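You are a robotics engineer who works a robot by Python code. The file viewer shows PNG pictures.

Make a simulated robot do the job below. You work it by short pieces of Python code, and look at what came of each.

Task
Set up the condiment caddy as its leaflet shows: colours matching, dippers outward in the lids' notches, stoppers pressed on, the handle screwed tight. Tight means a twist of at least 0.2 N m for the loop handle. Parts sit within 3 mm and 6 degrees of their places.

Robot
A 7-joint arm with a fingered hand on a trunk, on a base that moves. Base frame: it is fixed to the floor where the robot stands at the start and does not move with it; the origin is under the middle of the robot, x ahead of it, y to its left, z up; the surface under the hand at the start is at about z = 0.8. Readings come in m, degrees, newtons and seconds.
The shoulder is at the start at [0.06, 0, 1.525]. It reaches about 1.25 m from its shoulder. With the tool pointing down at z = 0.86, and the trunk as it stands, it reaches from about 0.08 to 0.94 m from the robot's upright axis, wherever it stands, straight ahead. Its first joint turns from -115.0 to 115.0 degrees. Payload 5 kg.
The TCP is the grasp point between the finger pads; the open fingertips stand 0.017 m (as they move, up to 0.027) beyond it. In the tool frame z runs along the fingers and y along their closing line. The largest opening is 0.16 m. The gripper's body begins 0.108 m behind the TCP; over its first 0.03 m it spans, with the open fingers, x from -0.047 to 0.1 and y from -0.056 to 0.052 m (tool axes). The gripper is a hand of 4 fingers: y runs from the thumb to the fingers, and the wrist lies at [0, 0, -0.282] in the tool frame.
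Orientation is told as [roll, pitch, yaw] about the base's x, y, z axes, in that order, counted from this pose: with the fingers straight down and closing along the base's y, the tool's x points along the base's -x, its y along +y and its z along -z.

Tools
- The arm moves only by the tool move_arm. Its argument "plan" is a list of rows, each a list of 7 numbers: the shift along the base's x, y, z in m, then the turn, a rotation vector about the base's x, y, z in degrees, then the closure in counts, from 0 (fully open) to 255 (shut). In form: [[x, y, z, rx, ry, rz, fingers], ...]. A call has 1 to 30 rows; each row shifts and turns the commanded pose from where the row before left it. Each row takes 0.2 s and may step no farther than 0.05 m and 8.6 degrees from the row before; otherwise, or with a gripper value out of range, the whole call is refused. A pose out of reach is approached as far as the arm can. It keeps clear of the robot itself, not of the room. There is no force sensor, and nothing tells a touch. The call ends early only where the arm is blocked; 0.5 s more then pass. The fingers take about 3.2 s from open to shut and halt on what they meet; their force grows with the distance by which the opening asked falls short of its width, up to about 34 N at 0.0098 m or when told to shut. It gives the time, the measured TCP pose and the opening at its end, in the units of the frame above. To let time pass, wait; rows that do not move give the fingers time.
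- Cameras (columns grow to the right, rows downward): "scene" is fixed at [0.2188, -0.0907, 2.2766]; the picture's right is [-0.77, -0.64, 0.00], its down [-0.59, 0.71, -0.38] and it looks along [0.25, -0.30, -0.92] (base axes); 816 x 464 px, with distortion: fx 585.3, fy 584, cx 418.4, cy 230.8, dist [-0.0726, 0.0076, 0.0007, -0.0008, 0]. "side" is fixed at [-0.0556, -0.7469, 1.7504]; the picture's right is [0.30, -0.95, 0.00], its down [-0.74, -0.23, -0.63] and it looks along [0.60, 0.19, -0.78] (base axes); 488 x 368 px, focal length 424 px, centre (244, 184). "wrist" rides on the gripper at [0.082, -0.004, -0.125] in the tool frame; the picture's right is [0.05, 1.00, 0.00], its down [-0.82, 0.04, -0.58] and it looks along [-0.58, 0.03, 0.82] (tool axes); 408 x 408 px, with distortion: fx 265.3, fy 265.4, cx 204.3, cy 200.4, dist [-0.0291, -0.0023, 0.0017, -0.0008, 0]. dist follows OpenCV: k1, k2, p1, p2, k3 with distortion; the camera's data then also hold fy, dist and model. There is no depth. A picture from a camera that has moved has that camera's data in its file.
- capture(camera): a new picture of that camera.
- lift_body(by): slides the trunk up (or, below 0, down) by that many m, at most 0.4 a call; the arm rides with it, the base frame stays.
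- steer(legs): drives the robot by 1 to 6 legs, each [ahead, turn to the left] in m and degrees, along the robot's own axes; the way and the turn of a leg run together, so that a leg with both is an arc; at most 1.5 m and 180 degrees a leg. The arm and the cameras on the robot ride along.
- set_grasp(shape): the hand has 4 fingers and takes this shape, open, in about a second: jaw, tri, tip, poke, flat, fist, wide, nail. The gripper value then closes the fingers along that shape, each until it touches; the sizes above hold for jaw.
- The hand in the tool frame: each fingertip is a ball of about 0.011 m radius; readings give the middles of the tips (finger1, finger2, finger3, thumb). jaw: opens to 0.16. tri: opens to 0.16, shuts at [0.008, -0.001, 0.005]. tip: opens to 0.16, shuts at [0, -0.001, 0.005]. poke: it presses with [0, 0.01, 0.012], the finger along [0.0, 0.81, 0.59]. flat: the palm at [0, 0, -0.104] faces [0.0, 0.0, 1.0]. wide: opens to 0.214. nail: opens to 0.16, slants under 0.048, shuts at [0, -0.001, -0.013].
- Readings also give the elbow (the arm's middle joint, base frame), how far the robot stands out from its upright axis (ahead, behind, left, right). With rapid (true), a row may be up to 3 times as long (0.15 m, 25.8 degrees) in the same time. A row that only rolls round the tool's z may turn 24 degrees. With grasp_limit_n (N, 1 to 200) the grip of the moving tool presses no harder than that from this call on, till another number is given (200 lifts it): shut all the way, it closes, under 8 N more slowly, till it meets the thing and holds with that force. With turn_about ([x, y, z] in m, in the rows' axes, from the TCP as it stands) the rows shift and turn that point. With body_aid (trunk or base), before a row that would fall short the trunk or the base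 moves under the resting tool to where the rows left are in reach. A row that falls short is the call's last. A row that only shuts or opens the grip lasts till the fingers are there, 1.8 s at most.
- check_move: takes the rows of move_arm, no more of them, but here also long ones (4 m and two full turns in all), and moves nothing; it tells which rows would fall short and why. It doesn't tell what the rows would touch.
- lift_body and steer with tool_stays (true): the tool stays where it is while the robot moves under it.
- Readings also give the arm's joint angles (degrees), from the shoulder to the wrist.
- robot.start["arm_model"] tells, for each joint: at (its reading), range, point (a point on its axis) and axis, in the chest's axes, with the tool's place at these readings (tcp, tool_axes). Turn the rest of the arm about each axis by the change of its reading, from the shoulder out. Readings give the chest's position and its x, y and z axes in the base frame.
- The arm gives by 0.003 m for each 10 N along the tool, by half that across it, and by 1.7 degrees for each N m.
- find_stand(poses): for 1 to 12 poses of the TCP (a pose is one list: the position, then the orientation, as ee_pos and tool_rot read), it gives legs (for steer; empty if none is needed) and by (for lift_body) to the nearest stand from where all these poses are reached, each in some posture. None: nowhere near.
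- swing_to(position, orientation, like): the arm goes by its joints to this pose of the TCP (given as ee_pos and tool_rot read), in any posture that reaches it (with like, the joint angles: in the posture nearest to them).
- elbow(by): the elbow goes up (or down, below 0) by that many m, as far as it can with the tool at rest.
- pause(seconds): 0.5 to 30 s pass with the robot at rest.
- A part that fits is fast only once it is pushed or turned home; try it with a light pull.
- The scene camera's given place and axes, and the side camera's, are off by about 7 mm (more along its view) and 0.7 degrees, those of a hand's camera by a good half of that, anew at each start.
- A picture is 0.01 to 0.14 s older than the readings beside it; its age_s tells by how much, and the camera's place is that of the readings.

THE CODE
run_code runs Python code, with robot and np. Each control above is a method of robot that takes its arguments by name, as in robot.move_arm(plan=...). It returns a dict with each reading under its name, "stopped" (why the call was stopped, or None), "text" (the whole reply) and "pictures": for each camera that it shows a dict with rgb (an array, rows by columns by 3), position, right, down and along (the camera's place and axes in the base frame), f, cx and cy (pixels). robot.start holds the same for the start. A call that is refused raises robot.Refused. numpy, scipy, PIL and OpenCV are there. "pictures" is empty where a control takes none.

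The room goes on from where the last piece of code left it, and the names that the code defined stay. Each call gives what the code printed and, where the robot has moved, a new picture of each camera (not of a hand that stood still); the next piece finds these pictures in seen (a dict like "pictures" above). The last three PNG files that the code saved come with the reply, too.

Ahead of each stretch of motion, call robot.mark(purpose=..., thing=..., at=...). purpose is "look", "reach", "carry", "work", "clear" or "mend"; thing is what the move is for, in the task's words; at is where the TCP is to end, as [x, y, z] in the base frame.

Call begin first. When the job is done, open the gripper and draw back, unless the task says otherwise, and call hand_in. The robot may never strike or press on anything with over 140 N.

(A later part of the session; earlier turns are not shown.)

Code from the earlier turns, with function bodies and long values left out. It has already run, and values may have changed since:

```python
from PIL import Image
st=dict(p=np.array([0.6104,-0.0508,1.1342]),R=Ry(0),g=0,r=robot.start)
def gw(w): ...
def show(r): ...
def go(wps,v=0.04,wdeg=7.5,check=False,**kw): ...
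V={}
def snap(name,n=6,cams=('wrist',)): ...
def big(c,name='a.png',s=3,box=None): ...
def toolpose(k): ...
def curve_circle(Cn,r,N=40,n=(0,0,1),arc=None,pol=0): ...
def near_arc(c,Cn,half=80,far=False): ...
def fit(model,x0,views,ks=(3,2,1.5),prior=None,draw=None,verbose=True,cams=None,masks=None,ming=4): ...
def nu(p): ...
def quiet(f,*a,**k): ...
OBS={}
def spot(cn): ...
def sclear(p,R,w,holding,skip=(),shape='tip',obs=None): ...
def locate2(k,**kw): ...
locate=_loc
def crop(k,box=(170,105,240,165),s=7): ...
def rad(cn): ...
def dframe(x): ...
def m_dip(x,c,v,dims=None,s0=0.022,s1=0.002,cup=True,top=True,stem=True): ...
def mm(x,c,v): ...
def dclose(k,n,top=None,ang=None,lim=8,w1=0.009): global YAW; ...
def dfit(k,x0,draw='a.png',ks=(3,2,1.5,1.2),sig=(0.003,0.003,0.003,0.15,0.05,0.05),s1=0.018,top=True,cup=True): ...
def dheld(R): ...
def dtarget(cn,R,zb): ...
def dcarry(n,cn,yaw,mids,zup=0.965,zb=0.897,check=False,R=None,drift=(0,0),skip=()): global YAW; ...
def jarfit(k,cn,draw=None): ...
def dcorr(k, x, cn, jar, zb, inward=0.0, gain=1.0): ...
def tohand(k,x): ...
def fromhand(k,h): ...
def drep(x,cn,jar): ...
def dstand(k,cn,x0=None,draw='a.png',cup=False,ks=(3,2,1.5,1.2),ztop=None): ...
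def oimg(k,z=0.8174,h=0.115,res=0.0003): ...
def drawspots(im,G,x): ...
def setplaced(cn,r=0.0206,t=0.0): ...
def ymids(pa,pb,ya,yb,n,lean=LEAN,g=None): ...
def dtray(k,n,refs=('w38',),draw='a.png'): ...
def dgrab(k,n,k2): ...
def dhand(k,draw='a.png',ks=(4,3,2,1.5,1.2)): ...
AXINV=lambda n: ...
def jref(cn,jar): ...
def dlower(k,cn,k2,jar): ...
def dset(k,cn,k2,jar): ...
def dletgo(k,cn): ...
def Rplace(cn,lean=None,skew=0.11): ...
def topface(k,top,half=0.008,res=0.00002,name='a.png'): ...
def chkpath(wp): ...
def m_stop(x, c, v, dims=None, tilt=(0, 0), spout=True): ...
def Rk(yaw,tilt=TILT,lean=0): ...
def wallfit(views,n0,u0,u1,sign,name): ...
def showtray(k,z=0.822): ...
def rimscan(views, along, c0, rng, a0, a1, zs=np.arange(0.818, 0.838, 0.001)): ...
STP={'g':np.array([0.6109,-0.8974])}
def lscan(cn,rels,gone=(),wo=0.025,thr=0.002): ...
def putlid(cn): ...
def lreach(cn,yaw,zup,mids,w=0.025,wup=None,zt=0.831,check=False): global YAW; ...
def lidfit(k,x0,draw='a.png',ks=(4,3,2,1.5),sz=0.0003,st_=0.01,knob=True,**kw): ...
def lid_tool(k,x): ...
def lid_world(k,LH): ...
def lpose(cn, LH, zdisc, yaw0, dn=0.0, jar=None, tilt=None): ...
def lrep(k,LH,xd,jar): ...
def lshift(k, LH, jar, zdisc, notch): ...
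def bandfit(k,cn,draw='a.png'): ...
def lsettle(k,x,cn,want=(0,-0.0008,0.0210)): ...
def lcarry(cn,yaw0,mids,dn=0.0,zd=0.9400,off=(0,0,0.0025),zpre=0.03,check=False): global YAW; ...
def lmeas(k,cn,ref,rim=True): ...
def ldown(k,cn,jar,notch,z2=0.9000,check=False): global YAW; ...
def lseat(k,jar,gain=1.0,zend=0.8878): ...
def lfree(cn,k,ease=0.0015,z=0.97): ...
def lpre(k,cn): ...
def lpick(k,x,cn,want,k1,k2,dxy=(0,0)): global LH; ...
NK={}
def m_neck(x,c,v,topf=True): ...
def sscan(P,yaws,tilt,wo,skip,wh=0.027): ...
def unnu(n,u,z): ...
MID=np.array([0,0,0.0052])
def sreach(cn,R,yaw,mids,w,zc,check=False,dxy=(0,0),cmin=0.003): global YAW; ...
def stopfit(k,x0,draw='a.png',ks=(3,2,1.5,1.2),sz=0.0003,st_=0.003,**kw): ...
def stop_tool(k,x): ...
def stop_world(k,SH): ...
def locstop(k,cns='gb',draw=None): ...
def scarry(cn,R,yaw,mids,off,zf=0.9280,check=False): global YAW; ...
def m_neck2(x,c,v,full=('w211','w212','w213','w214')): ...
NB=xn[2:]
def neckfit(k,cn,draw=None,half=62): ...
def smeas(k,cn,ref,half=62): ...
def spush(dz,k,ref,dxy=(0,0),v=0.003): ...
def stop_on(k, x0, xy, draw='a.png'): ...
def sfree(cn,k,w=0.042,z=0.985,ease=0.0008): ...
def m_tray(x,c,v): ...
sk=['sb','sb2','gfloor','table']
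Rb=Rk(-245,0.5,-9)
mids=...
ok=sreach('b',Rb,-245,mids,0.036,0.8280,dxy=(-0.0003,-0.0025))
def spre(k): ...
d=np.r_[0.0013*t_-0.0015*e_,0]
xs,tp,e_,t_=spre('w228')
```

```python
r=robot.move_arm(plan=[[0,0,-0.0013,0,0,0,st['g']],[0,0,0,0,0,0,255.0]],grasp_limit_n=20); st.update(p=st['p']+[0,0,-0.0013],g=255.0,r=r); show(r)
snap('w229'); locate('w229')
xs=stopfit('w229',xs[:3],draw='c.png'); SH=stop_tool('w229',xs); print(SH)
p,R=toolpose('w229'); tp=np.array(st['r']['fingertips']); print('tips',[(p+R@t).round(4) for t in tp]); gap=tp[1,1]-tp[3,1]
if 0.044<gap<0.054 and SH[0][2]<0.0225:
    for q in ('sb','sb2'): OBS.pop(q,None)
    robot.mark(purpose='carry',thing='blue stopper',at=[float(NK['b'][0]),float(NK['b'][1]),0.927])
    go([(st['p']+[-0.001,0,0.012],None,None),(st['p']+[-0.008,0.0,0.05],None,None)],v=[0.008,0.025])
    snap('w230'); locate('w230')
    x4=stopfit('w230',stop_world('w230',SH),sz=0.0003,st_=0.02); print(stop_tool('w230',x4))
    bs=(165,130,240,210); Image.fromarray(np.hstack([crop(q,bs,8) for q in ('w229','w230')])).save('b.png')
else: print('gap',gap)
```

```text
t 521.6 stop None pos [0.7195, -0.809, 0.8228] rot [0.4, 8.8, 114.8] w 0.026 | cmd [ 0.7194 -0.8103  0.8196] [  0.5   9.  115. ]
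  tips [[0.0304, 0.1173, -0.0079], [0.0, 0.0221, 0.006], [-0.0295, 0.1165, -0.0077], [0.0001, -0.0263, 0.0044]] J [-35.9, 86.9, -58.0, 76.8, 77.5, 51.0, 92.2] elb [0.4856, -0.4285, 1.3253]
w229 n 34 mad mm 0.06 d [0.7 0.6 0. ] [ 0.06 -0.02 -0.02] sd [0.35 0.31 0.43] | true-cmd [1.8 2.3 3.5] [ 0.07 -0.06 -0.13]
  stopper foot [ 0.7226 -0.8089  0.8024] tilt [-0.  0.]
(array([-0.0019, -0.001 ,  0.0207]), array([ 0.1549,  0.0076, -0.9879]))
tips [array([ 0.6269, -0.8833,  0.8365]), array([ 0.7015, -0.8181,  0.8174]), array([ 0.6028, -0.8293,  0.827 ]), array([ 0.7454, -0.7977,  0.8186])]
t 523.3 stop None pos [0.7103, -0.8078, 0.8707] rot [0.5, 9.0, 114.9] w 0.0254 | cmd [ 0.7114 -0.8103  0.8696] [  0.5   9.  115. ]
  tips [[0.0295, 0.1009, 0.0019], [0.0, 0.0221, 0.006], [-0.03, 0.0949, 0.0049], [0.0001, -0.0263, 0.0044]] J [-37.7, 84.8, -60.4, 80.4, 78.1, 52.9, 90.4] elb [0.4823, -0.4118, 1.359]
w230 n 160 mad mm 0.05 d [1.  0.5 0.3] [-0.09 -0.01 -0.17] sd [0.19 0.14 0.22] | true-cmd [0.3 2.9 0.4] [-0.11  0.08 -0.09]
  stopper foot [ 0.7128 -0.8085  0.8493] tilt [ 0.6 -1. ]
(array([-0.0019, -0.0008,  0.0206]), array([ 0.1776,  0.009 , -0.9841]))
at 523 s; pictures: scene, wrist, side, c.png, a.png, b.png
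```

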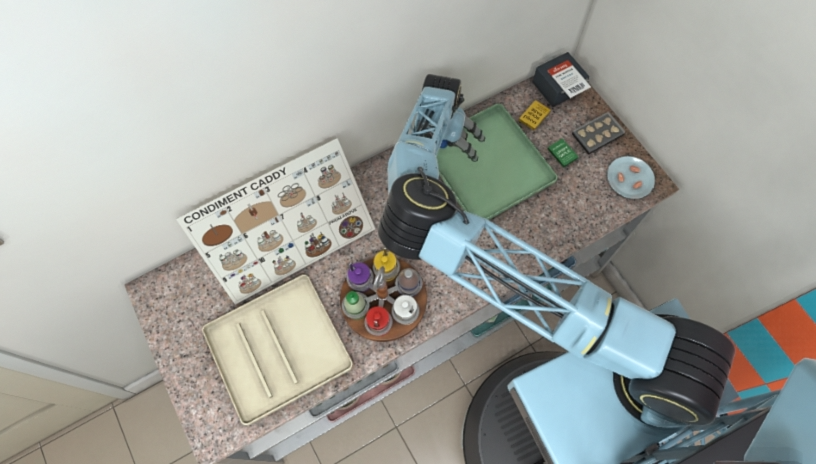

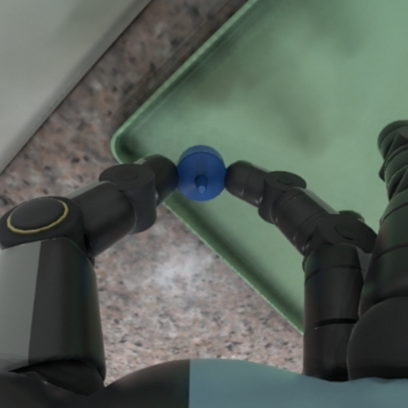

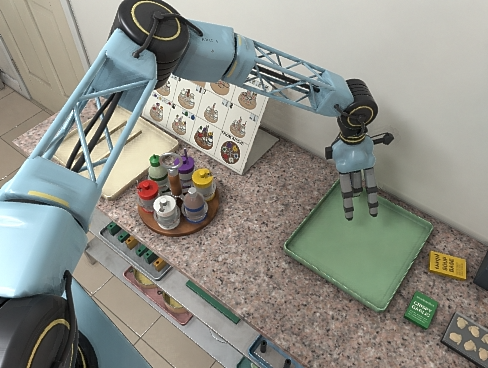

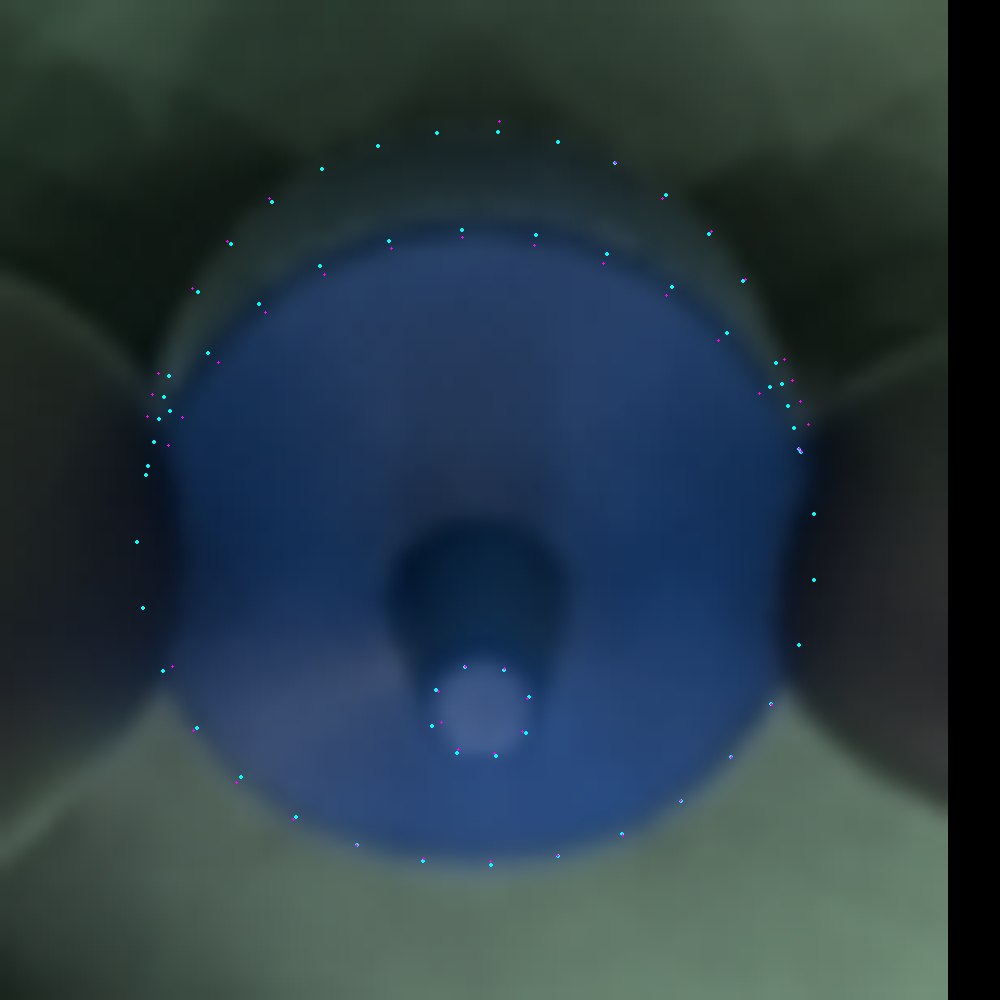

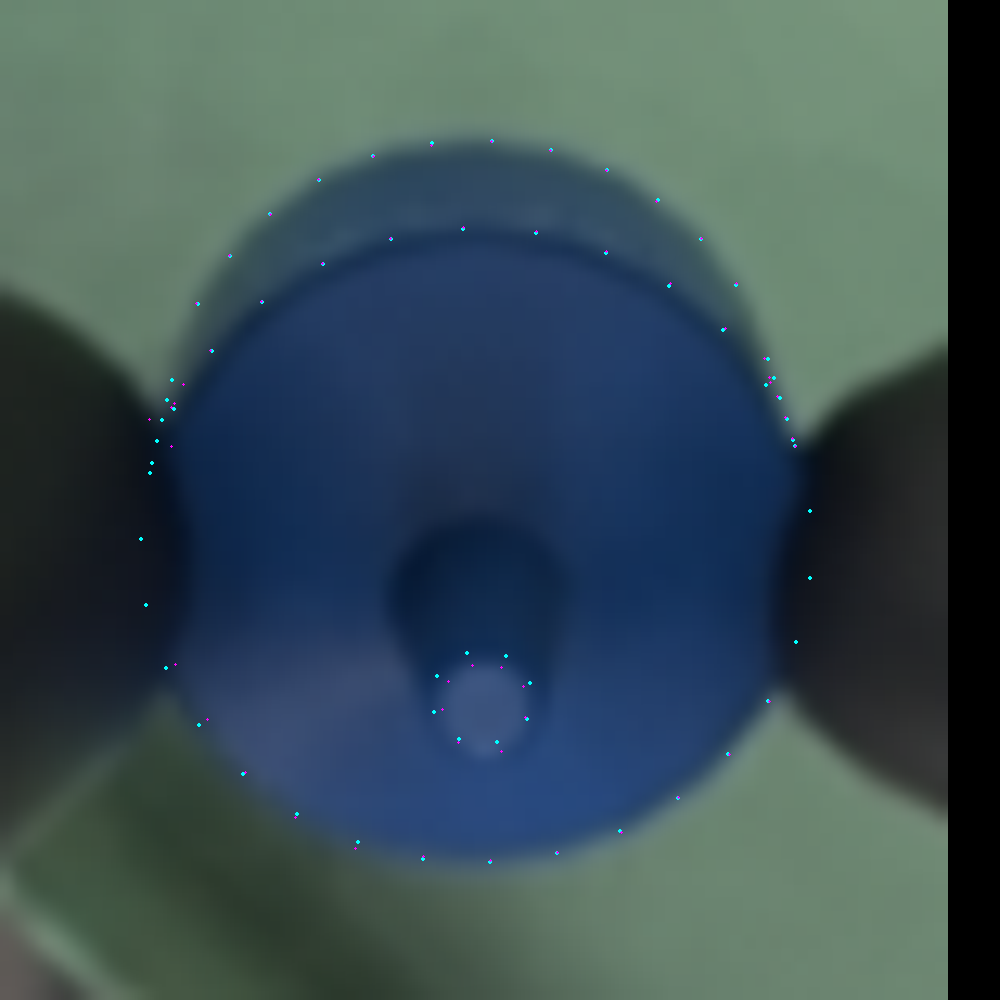

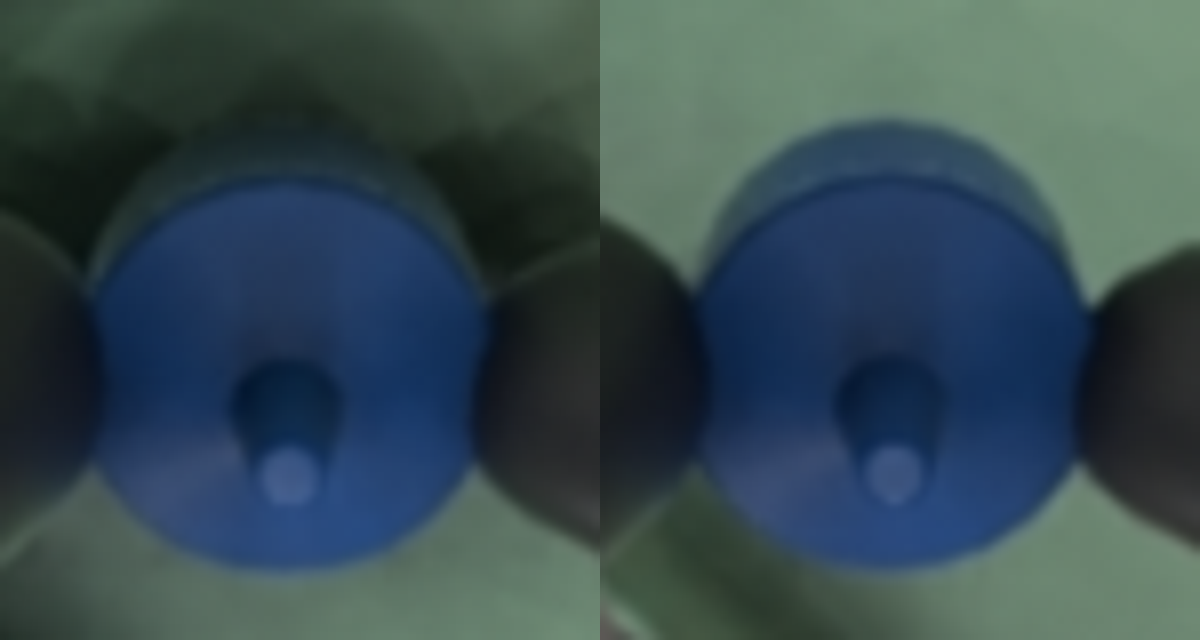

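```python
SH=(np.array([-0.0019,-0.0009,0.0207]),np.array([0.158,0.008,-0.9874]))
xn=quiet(fit,lambda x,c,v:[curve_circle(np.r_[x,0.9206],0.0097,24),curve_circle(np.r_[x,0.9206-NB[0]],NB[1],12,arc=near_arc(c,np.r_[x,0.92],55))],NK['b'][:2],['w211','w214'],ks=(2.5,2,1.5),ming=2,draw=None); print(xn,NK['b'],spot('b'))
NK['b']=np.r_[(xn+NK['b'][:2])/2,0.9206]
Rc=Rk(-278,0.5,-9)
ok=scarry('b',Rc,-278,[(np.array([0.665,-0.755,0.95]),Rk(-250,0.5,-9),None),(np.array([0.575,-0.60,1.0]),Rk(-268,0.5,-9),None),(np.array([0.535,-0.48,1.0]),Rc,None)],(-0.0005,0.002,0.0012))
if ok:
    snap('w231'); locate2('w231'); big(V['w231'],'c.png',2.5); x=stop_world('w231',SH); print(x.round(4))
    n0=neckfit('w231','b',draw='a.png',half=52); print('neck-foot',((n0-x[:2])*1000).round(1))
    bs=(150,80,255,210); Image.fromarray(np.hstack([crop(q,bs,6) for q in ('w230','w231')])).save('b.png')
```

```text
[ 0.5313 -0.4311] [ 0.5312 -0.4311  0.9207  0.0095] [ 0.5311 -0.431 ]
rows 15 clear: {'bb3': (4.7, 14, [-0.012, -0.001, 0.017])}
every row is in reach
t 526.7 stop None pos [0.5313, -0.4309, 0.9494] rot [0.7, 8.9, 82.2] w 0.0247 | cmd [ 0.5313 -0.4317  0.9475] [ 0.5  9.  82. ]
  tips [[0.0296, 0.0934, 0.0049], [0.0, 0.0221, 0.006], [-0.0298, 0.094, 0.0051], [0.0006, -0.0244, 0.0039]] J [-84.7, 72.8, -64.8, 118.3, 77.4, 54.3, 137.2] elb [0.2754, -0.0829, 1.4581]
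w231 n 160 mad mm 0.05 d [1.  0.7 0.8] [-0.01 -0.03 -0.01] sd [0.18 0.23 0.11] | true-cmd [-0.4  1.7  1.5] [0.13 0.17 0.03]
[ 0.5313 -0.4313  0.9283  0.0034 -0.0038]
  neck seen-known [-0.1 -0.6]
neck-foot [-0.1 -0.4]
at 527 s; pictures: scene, wrist, side, c.png, a.png, b.png
```

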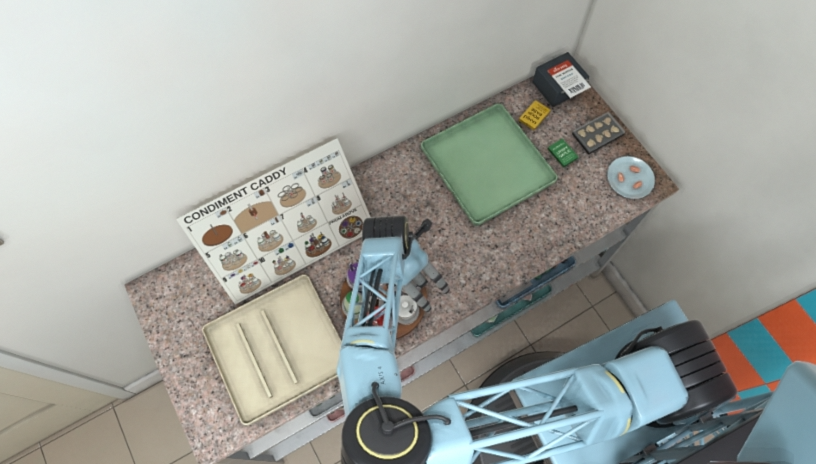

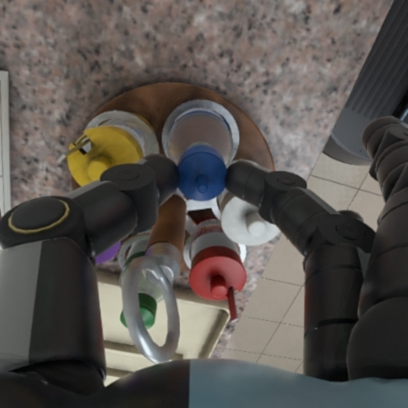

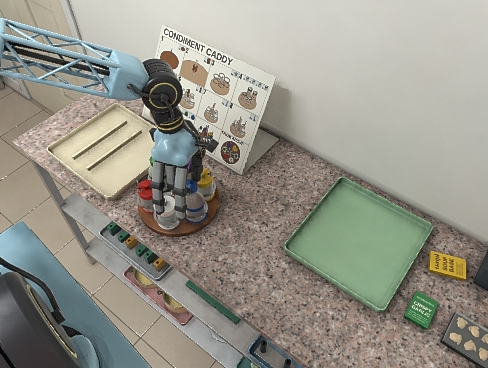

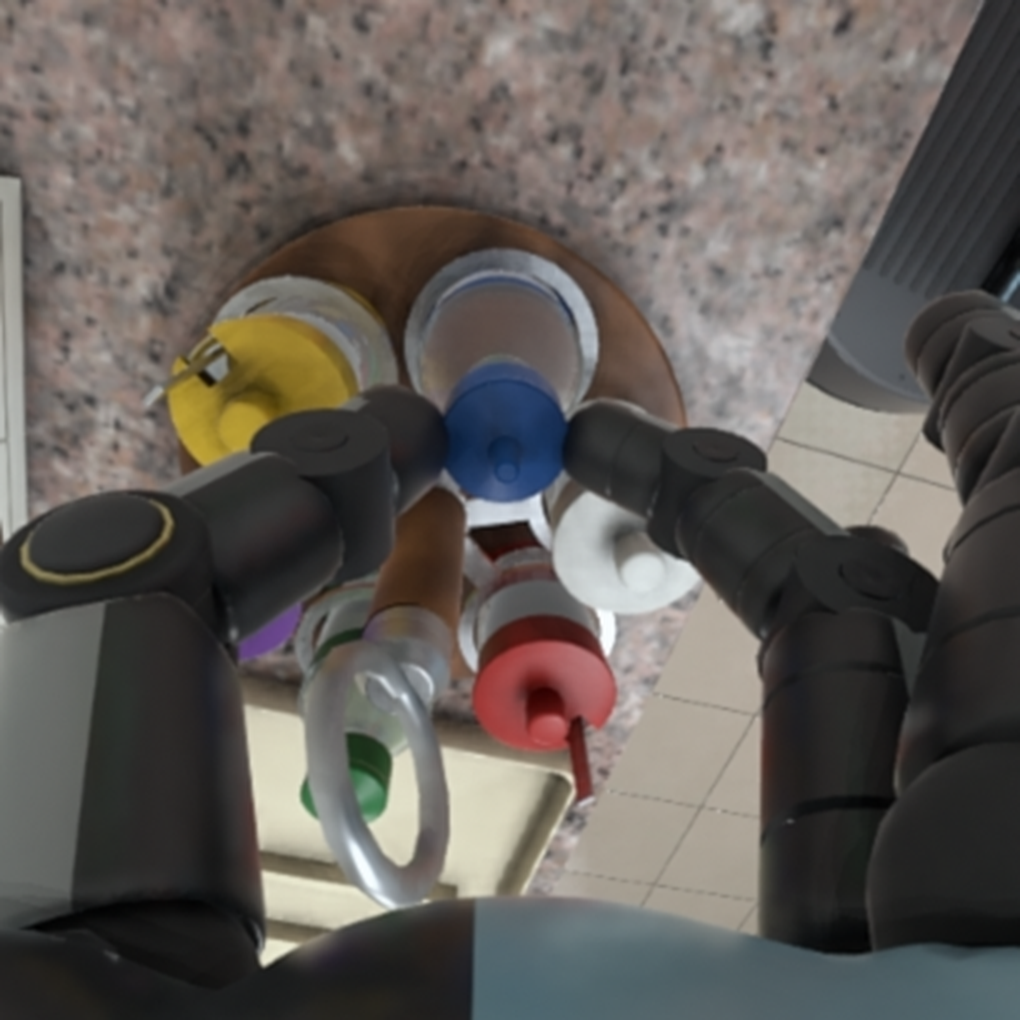

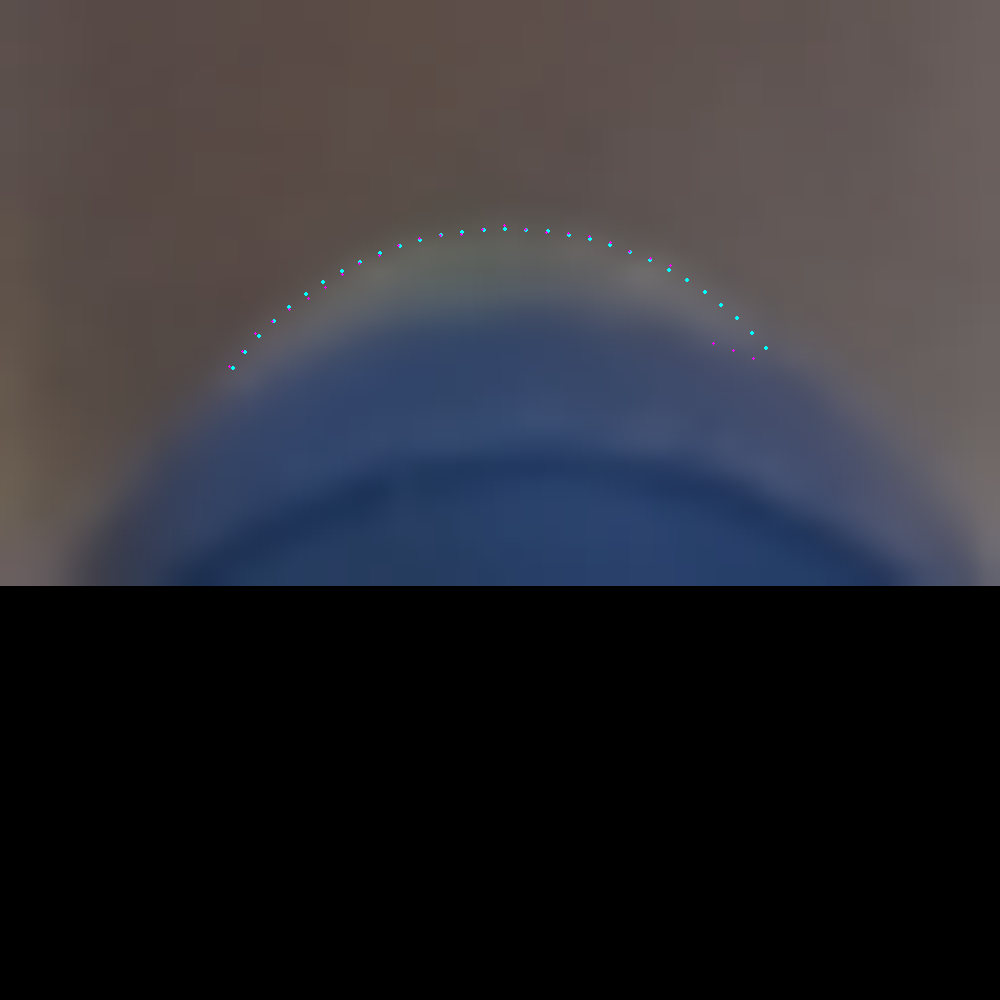

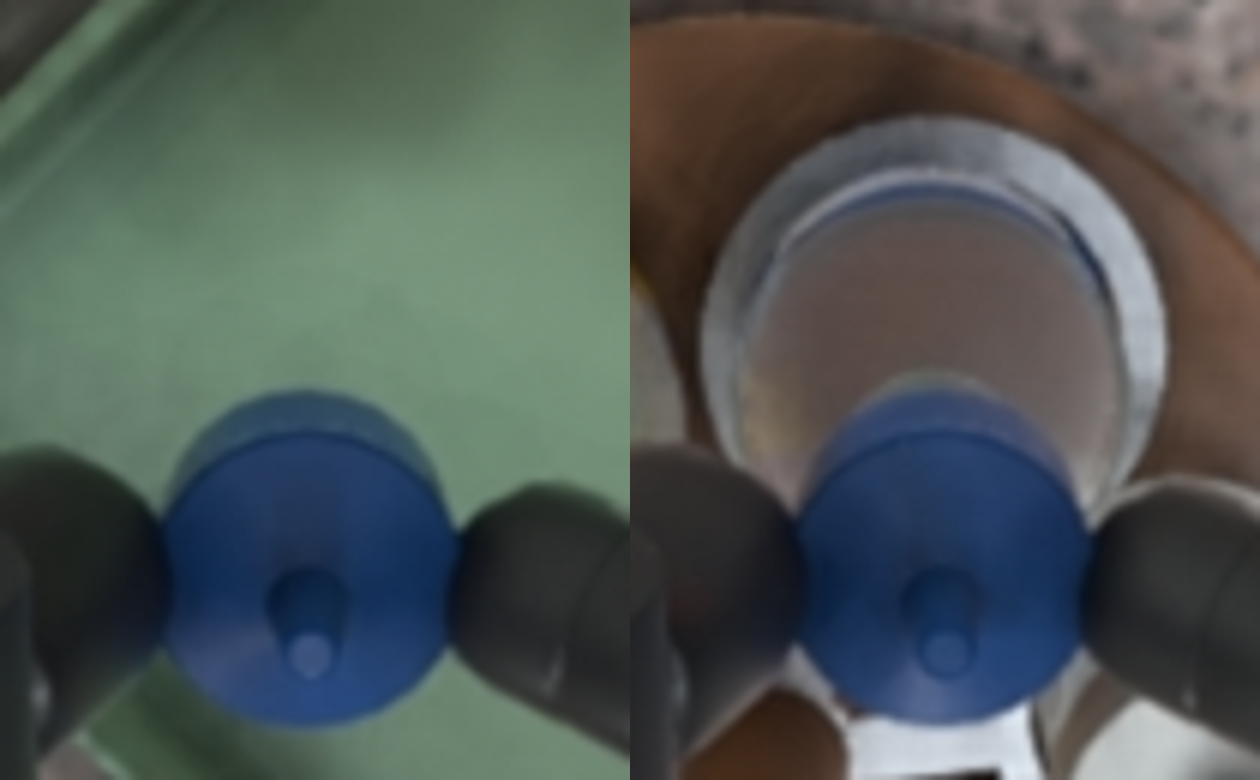

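```python
NK['b']=np.r_[0.5312,-0.4315,0.9206]
go([(st['p']+[0,-0.0002,-0.006],None,None)],v=0.003)
snap('w232'); locate2('w232'); x=stop_world('w232',SH); e=NK['b'][:2]-x[:2]; print(x.round(4),(e*1000).round(1))
if np.linalg.norm(e)<0.0008:
    robot.mark(purpose='work',thing='blue stopper',at=[float(st['p'][0]),float(st['p'][1]),0.925])
    x5=spush(0.008,'w233','w232',dxy=e*0.7)
```

```text
t 527.6 stop None pos [0.5301, -0.4301, 0.9442] rot [0.6, 8.9, 82.2] w 0.0247 | cmd [ 0.5313 -0.4319  0.9415] [ 0.5  9.  82. ]
  tips [[0.0296, 0.0934, 0.0049], [0.0, 0.0221, 0.006], [-0.0298, 0.094, 0.0051], [0.0006, -0.0244, 0.0039]] J [-84.6, 73.0, -64.3, 118.2, 77.9, 53.9, 137.0] elb [0.2759, -0.0799, 1.4487]
w232 n 152 mad mm 0.05 d [0.3 0.2 0.9] [-0.05 -0.09  0.05] sd [0.18 0.24 0.12] | true-cmd [-0.8  2.6  2.2] [0.16 0.13 0.04]
[ 0.5309 -0.4306  0.923   0.0027 -0.0044] [ 0.3 -0.9]
at 528 s; pictures: scene, wrist, side
```

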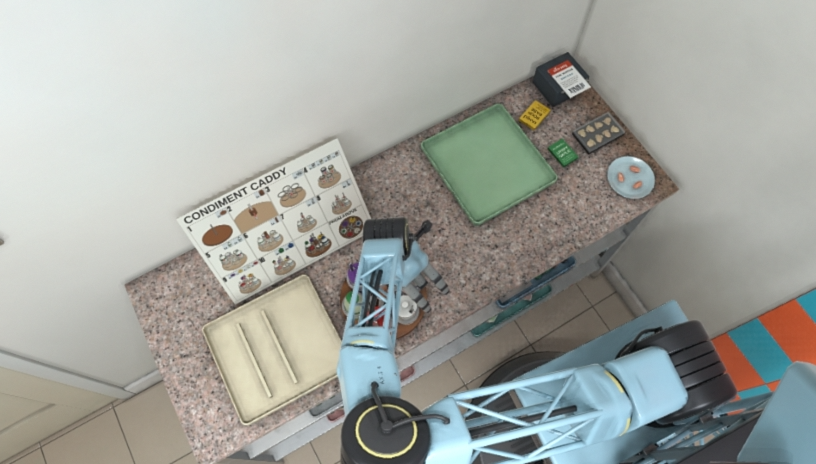

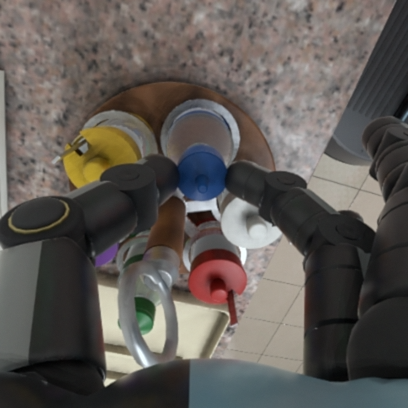

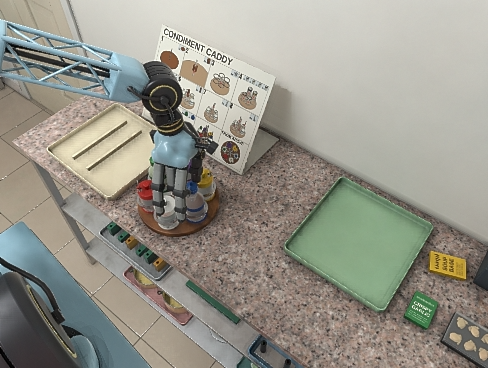

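```python
robot.mark(purpose='work',thing='blue stopper',at=[float(st['p'][0]),float(st['p'][1]),0.925])
p1=st['p']+[0.0003,-0.0009,-0.0015]
go([(p1,None,None),(p1+[0,0,-0.007],None,None)],v=[0.002,0.003])
k='w233'; snap(k); locate2(k); x=stop_world(k,SH); print(x.round(4))
x5=stopfit(k,x,sz=0.001,st_=0.02,draw='a.png'); print(stop_tool(k,x5))
Image.fromarray(np.hstack([crop(q,bs,6) for q in ('w232',k)])).save('b.png')
```

```text
t 528.9 stop None pos [0.5301, -0.4306, 0.937] rot [0.6, 8.9, 82.2] w 0.0249 | cmd [ 0.5316 -0.4328  0.933 ] [ 0.5  9.  82. ]
  tips [[0.0296, 0.0934, 0.0049], [0.0, 0.0221, 0.006], [-0.0298, 0.094, 0.0051], [0.0006, -0.0244, 0.0039]] J [-84.2, 74.4, -63.8, 117.9, 79.6, 54.0, 136.2] elb [0.2812, -0.0821, 1.4471]
w233 n 135 mad mm 0.04 d [-0.  -0.1  0.5] [-0.   -0.05 -0.1 ] sd [0.18 0.24 0.12] | true-cmd [-0.9  1.7  1.7] [0.08 0.14 0.08]
[ 0.5311 -0.4325  0.914   0.0029 -0.0031]
  stopper foot [ 0.5309 -0.4326  0.9152] tilt [-0.9 -2.1]
(array([-0.0016, -0.0007,  0.0195]), array([ 0.1933,  0.0218, -0.9809]))
at 529 s; pictures: scene, wrist, side, a.png, b.png
```

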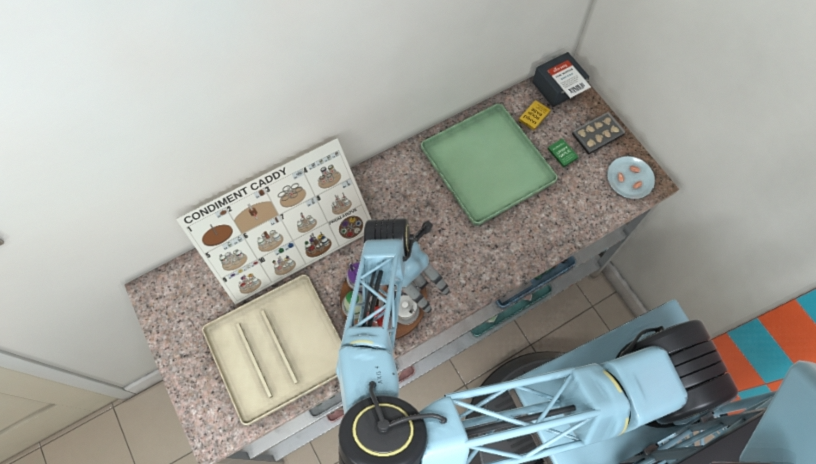

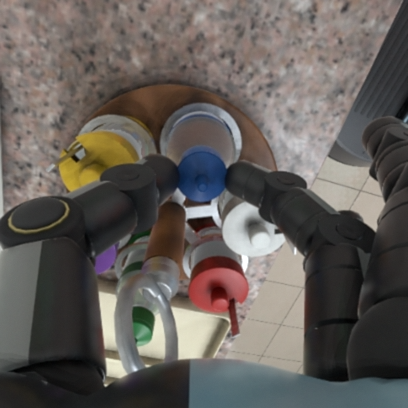

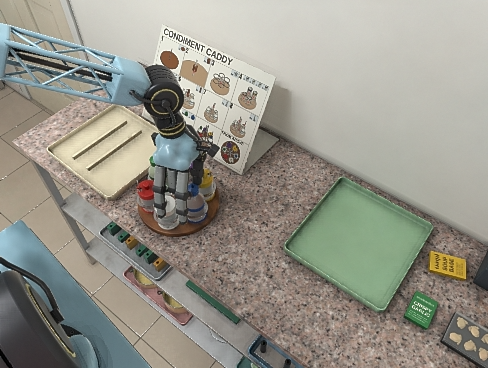

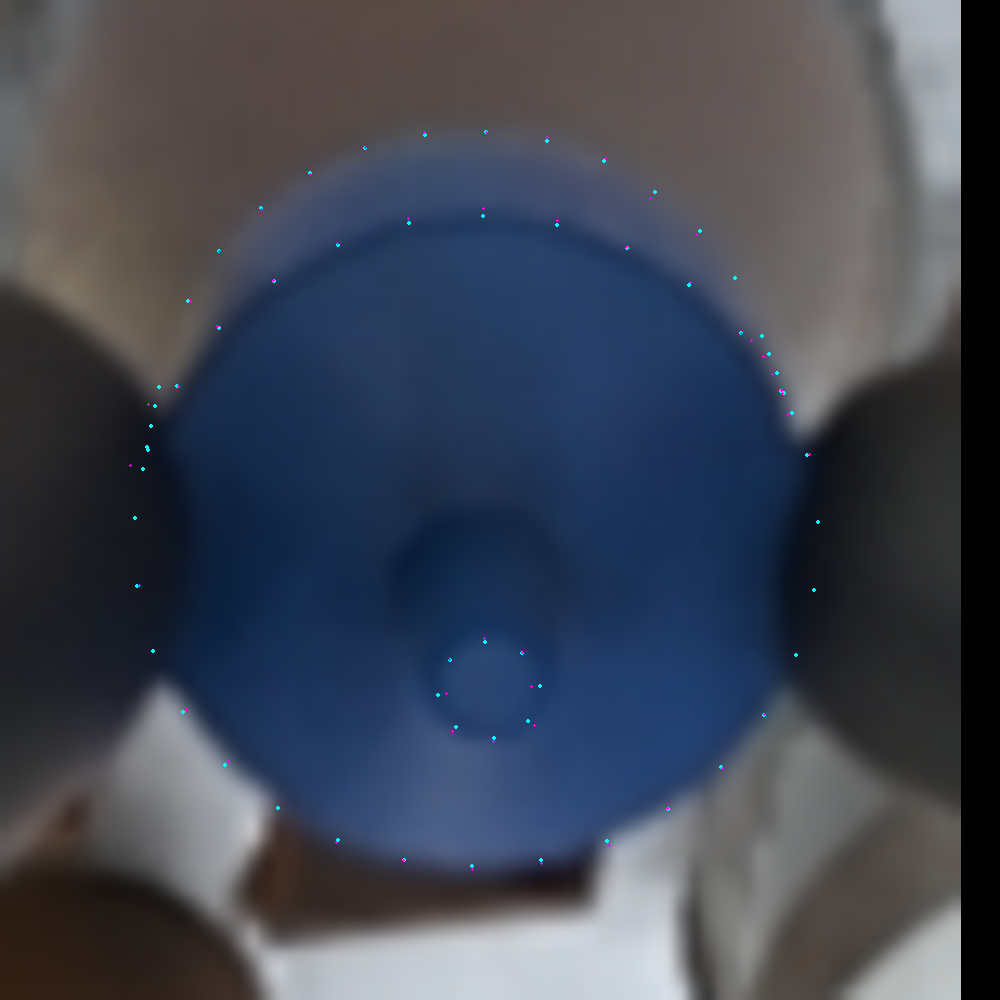

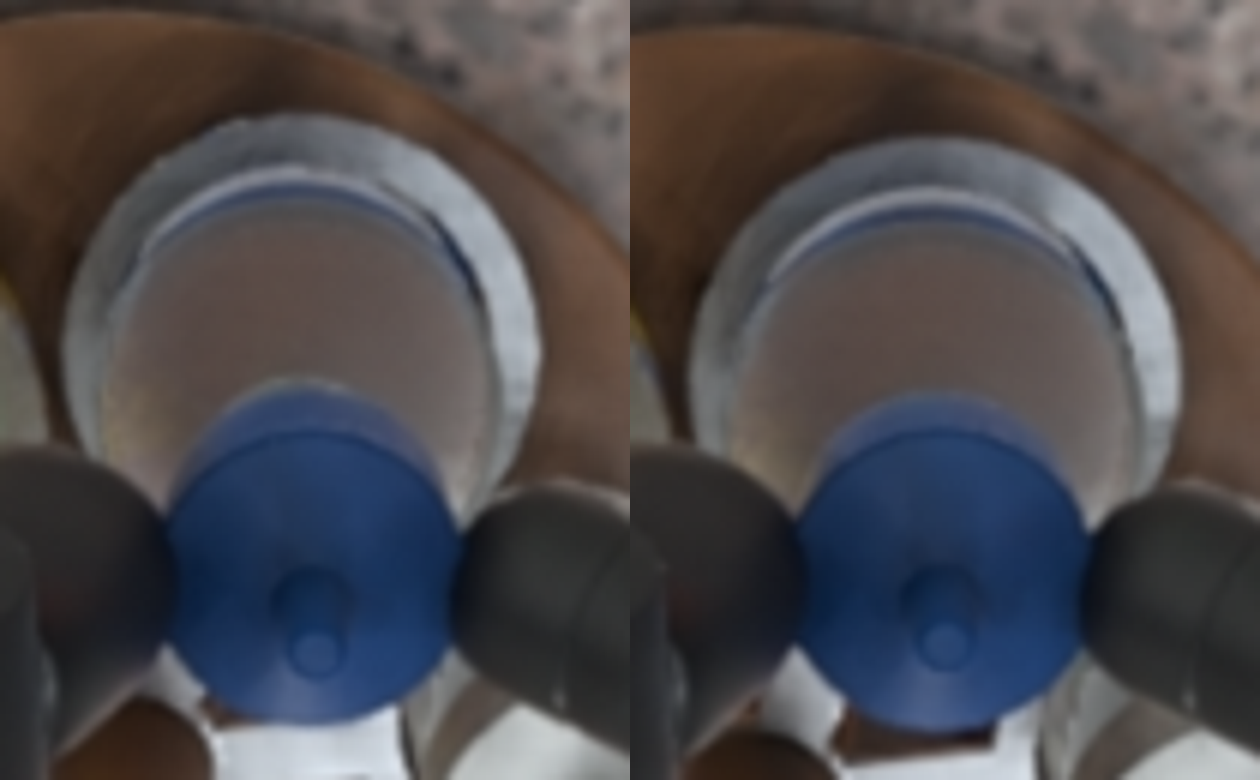

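```python
p1=st['p']+[0.0001,0.0008,-0.003]
go([(p1,None,None),(p1+[0,0,-0.0075],None,None)],v=[0.003,0.003])
k='w234'; snap(k); locate2(k); x=stop_world(k,SH); print(x.round(4))
x5=stopfit(k,x,sz=0.001,st_=0.02,draw='a.png'); print(stop_tool(k,x5))
Image.fromarray(np.hstack([crop(q,bs,6) for q in ('w233',k)])).save('b.png')
```

```text
t 530.3 stop None pos [0.531, -0.43, 0.9281] rot [0.5, 9.0, 82.0] w 0.0265 | cmd [ 0.5317 -0.432   0.9225] [ 0.5  9.  82. ]
  tips [[0.0303, 0.0947, 0.0054], [0.0, 0.0221, 0.006], [-0.0298, 0.094, 0.0051], [-0.0005, -0.0247, 0.0029]] J [-84.0, 74.8, -63.0, 117.6, 80.1, 53.4, 136.3] elb [0.2819, -0.0856, 1.4416]
w234 n 114 mad mm 0.04 d [ 0.7 -0.2 -0.8] [ 0.02 -0.06 -0.01] sd [0.2  0.26 0.13] | true-cmd [-0.5  1.9  4.8] [0.13 0.   0.05]
[ 0.5317 -0.4315  0.9066  0.0004 -0.0039]
  stopper foot [ 0.5314 -0.4318  0.9087] tilt [-1.3 -0.4]
(array([-0.0012, -0.0006,  0.0187]), array([ 0.1641,  0.0302, -0.986 ]))
at 530 s; pictures: scene, wrist, side, a.png, b.png
```

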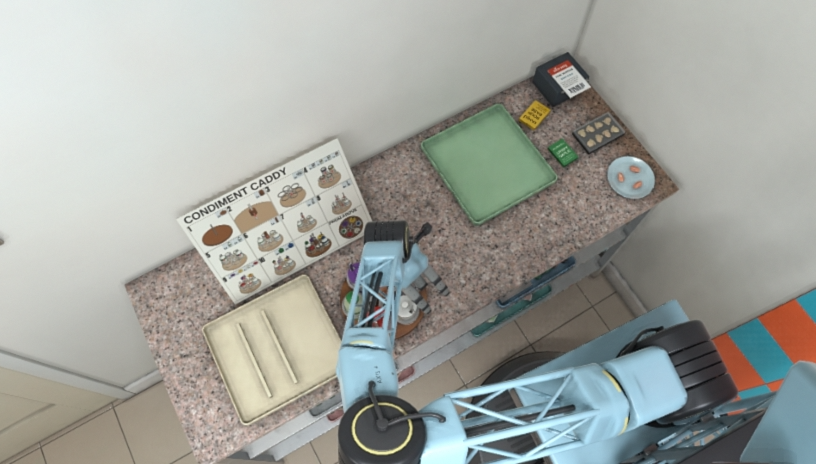

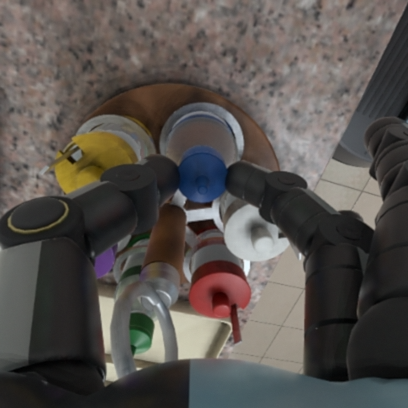

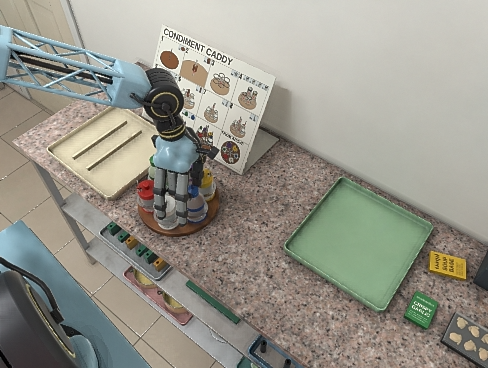

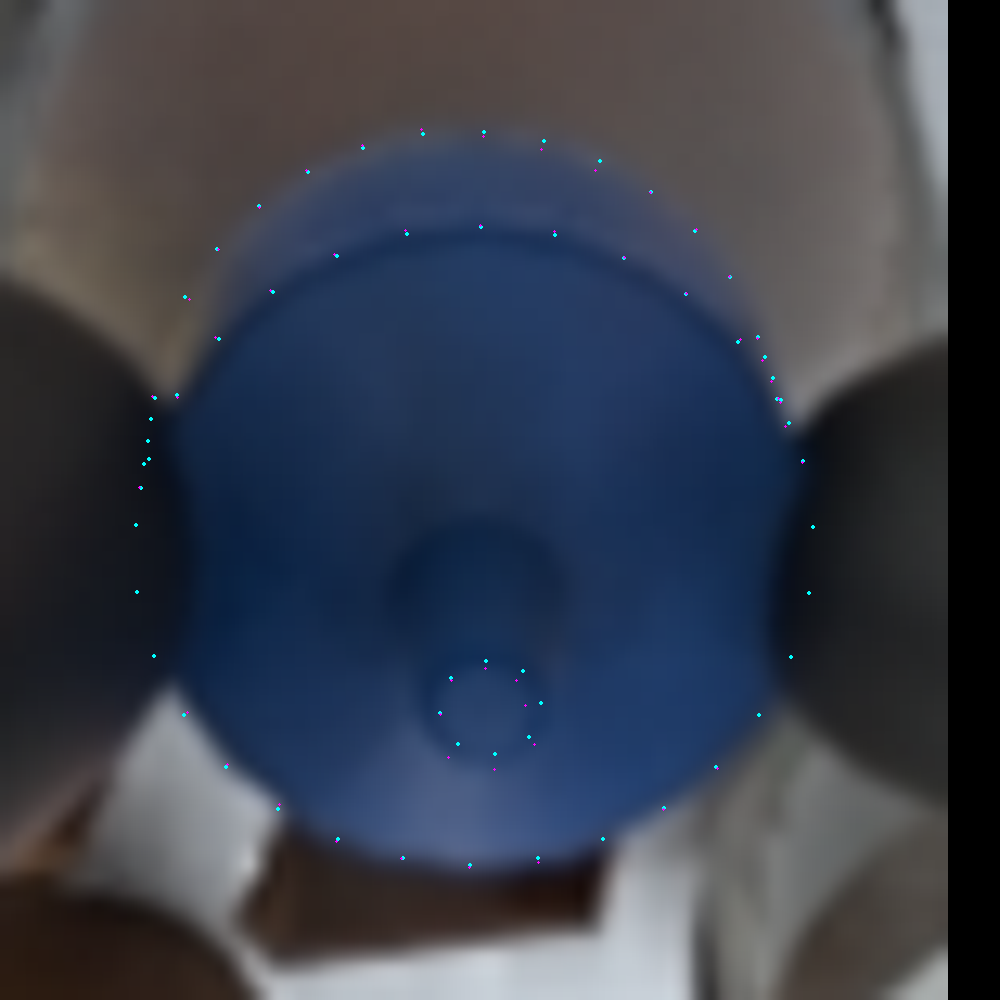

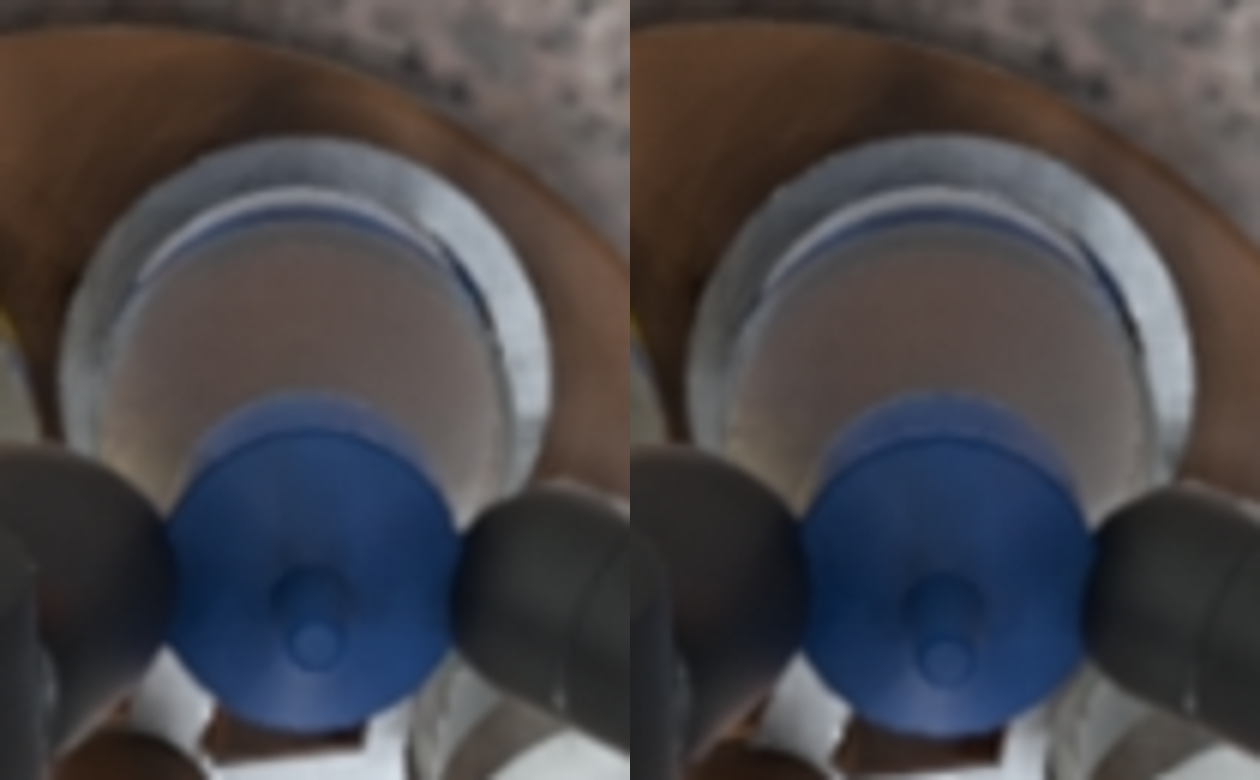

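```python
go([(st['p']+[0,0,-0.006],None,None)],v=0.002,grasp_limit_n=30)
k='w235'; snap(k); locate2(k); x=stop_world(k,SH); print(x.round(4))
x5=stopfit(k,x+[0,0,0.002,0,0],sz=0.001,st_=0.02,draw='a.png'); print(stop_tool(k,x5))
Image.fromarray(np.hstack([crop(q,bs,6) for q in ('w234',k)])).save('b.png')
```

```text
!!!! time_s: 531.3
ee_pos: [0.5313, -0.43, 0.9265]
tool_rot: [0.4, 9.0, 82.0]
grip_width: 0.0272
shape: tip
fingertips: [[0.0303, 0.0947, 0.0054], [-0.0007, 0.0221, 0.0054], [-0.0298, 0.094, 0.0051], [0.0005, -0.0243, 0.0031]]
joint angles: [-83.9, 74.9, -62.8, 117.4, 80.3, 53.1, 136.3]
elbow: [0.2833, -0.0834, 1.4393]
joints allow a turn about the tool's z of: [30.0, -360.0]
trunk travel left (down, up): [-0.681, 0.309]
robot x, y, heading: [-0.0677, -0.4462, -26.3]
stands out: [0.607, 0.31, 0.569, 0.35]
chest position: [-0.0685, -0.445, 1.3288]
chest axes: [[0.8939, -0.4482, 0.0006], [0.4482, 0.8939, 0.0], [-0.0006, 0.0003, 1.0]]
t 531.3 stop None pos [0.5313, -0.43, 0.9265] rot [0.4, 9.0, 82.0] w 0.0272 | cmd [ 0.5317 -0.432   0.9165] [ 0.5  9.  82. ]
  tips [[0.0303, 0.0947, 0.0054], [-0.0007, 0.0221, 0.0054], [-0.0298, 0.094, 0.0051], [0.0005, -0.0243, 0.0031]] J [-83.9, 74.9, -62.8, 117.4, 80.3, 53.1, 136.3] elb [0.2833, -0.0834, 1.4393]
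w235 n 110 mad mm 0.04 d [ 1.   0.6 -0.8] [ 0.09  0.01 -0.01] sd [0.2  0.26 0.13] | true-cmd [-0.   2.1  9.3] [ 0.04 -0.18  0.01]
[ 0.5322 -0.4313  0.9051 -0.0027 -0.0024]
  stopper foot [ 0.5314 -0.4315  0.9084] tilt [-1.2 -0.9]
(array([-0.0011, -0.0001,  0.0175]), array([ 0.1731,  0.0237, -0.9846]))
at 531 s; pictures: scene, wrist, side, a.png, b.png
```

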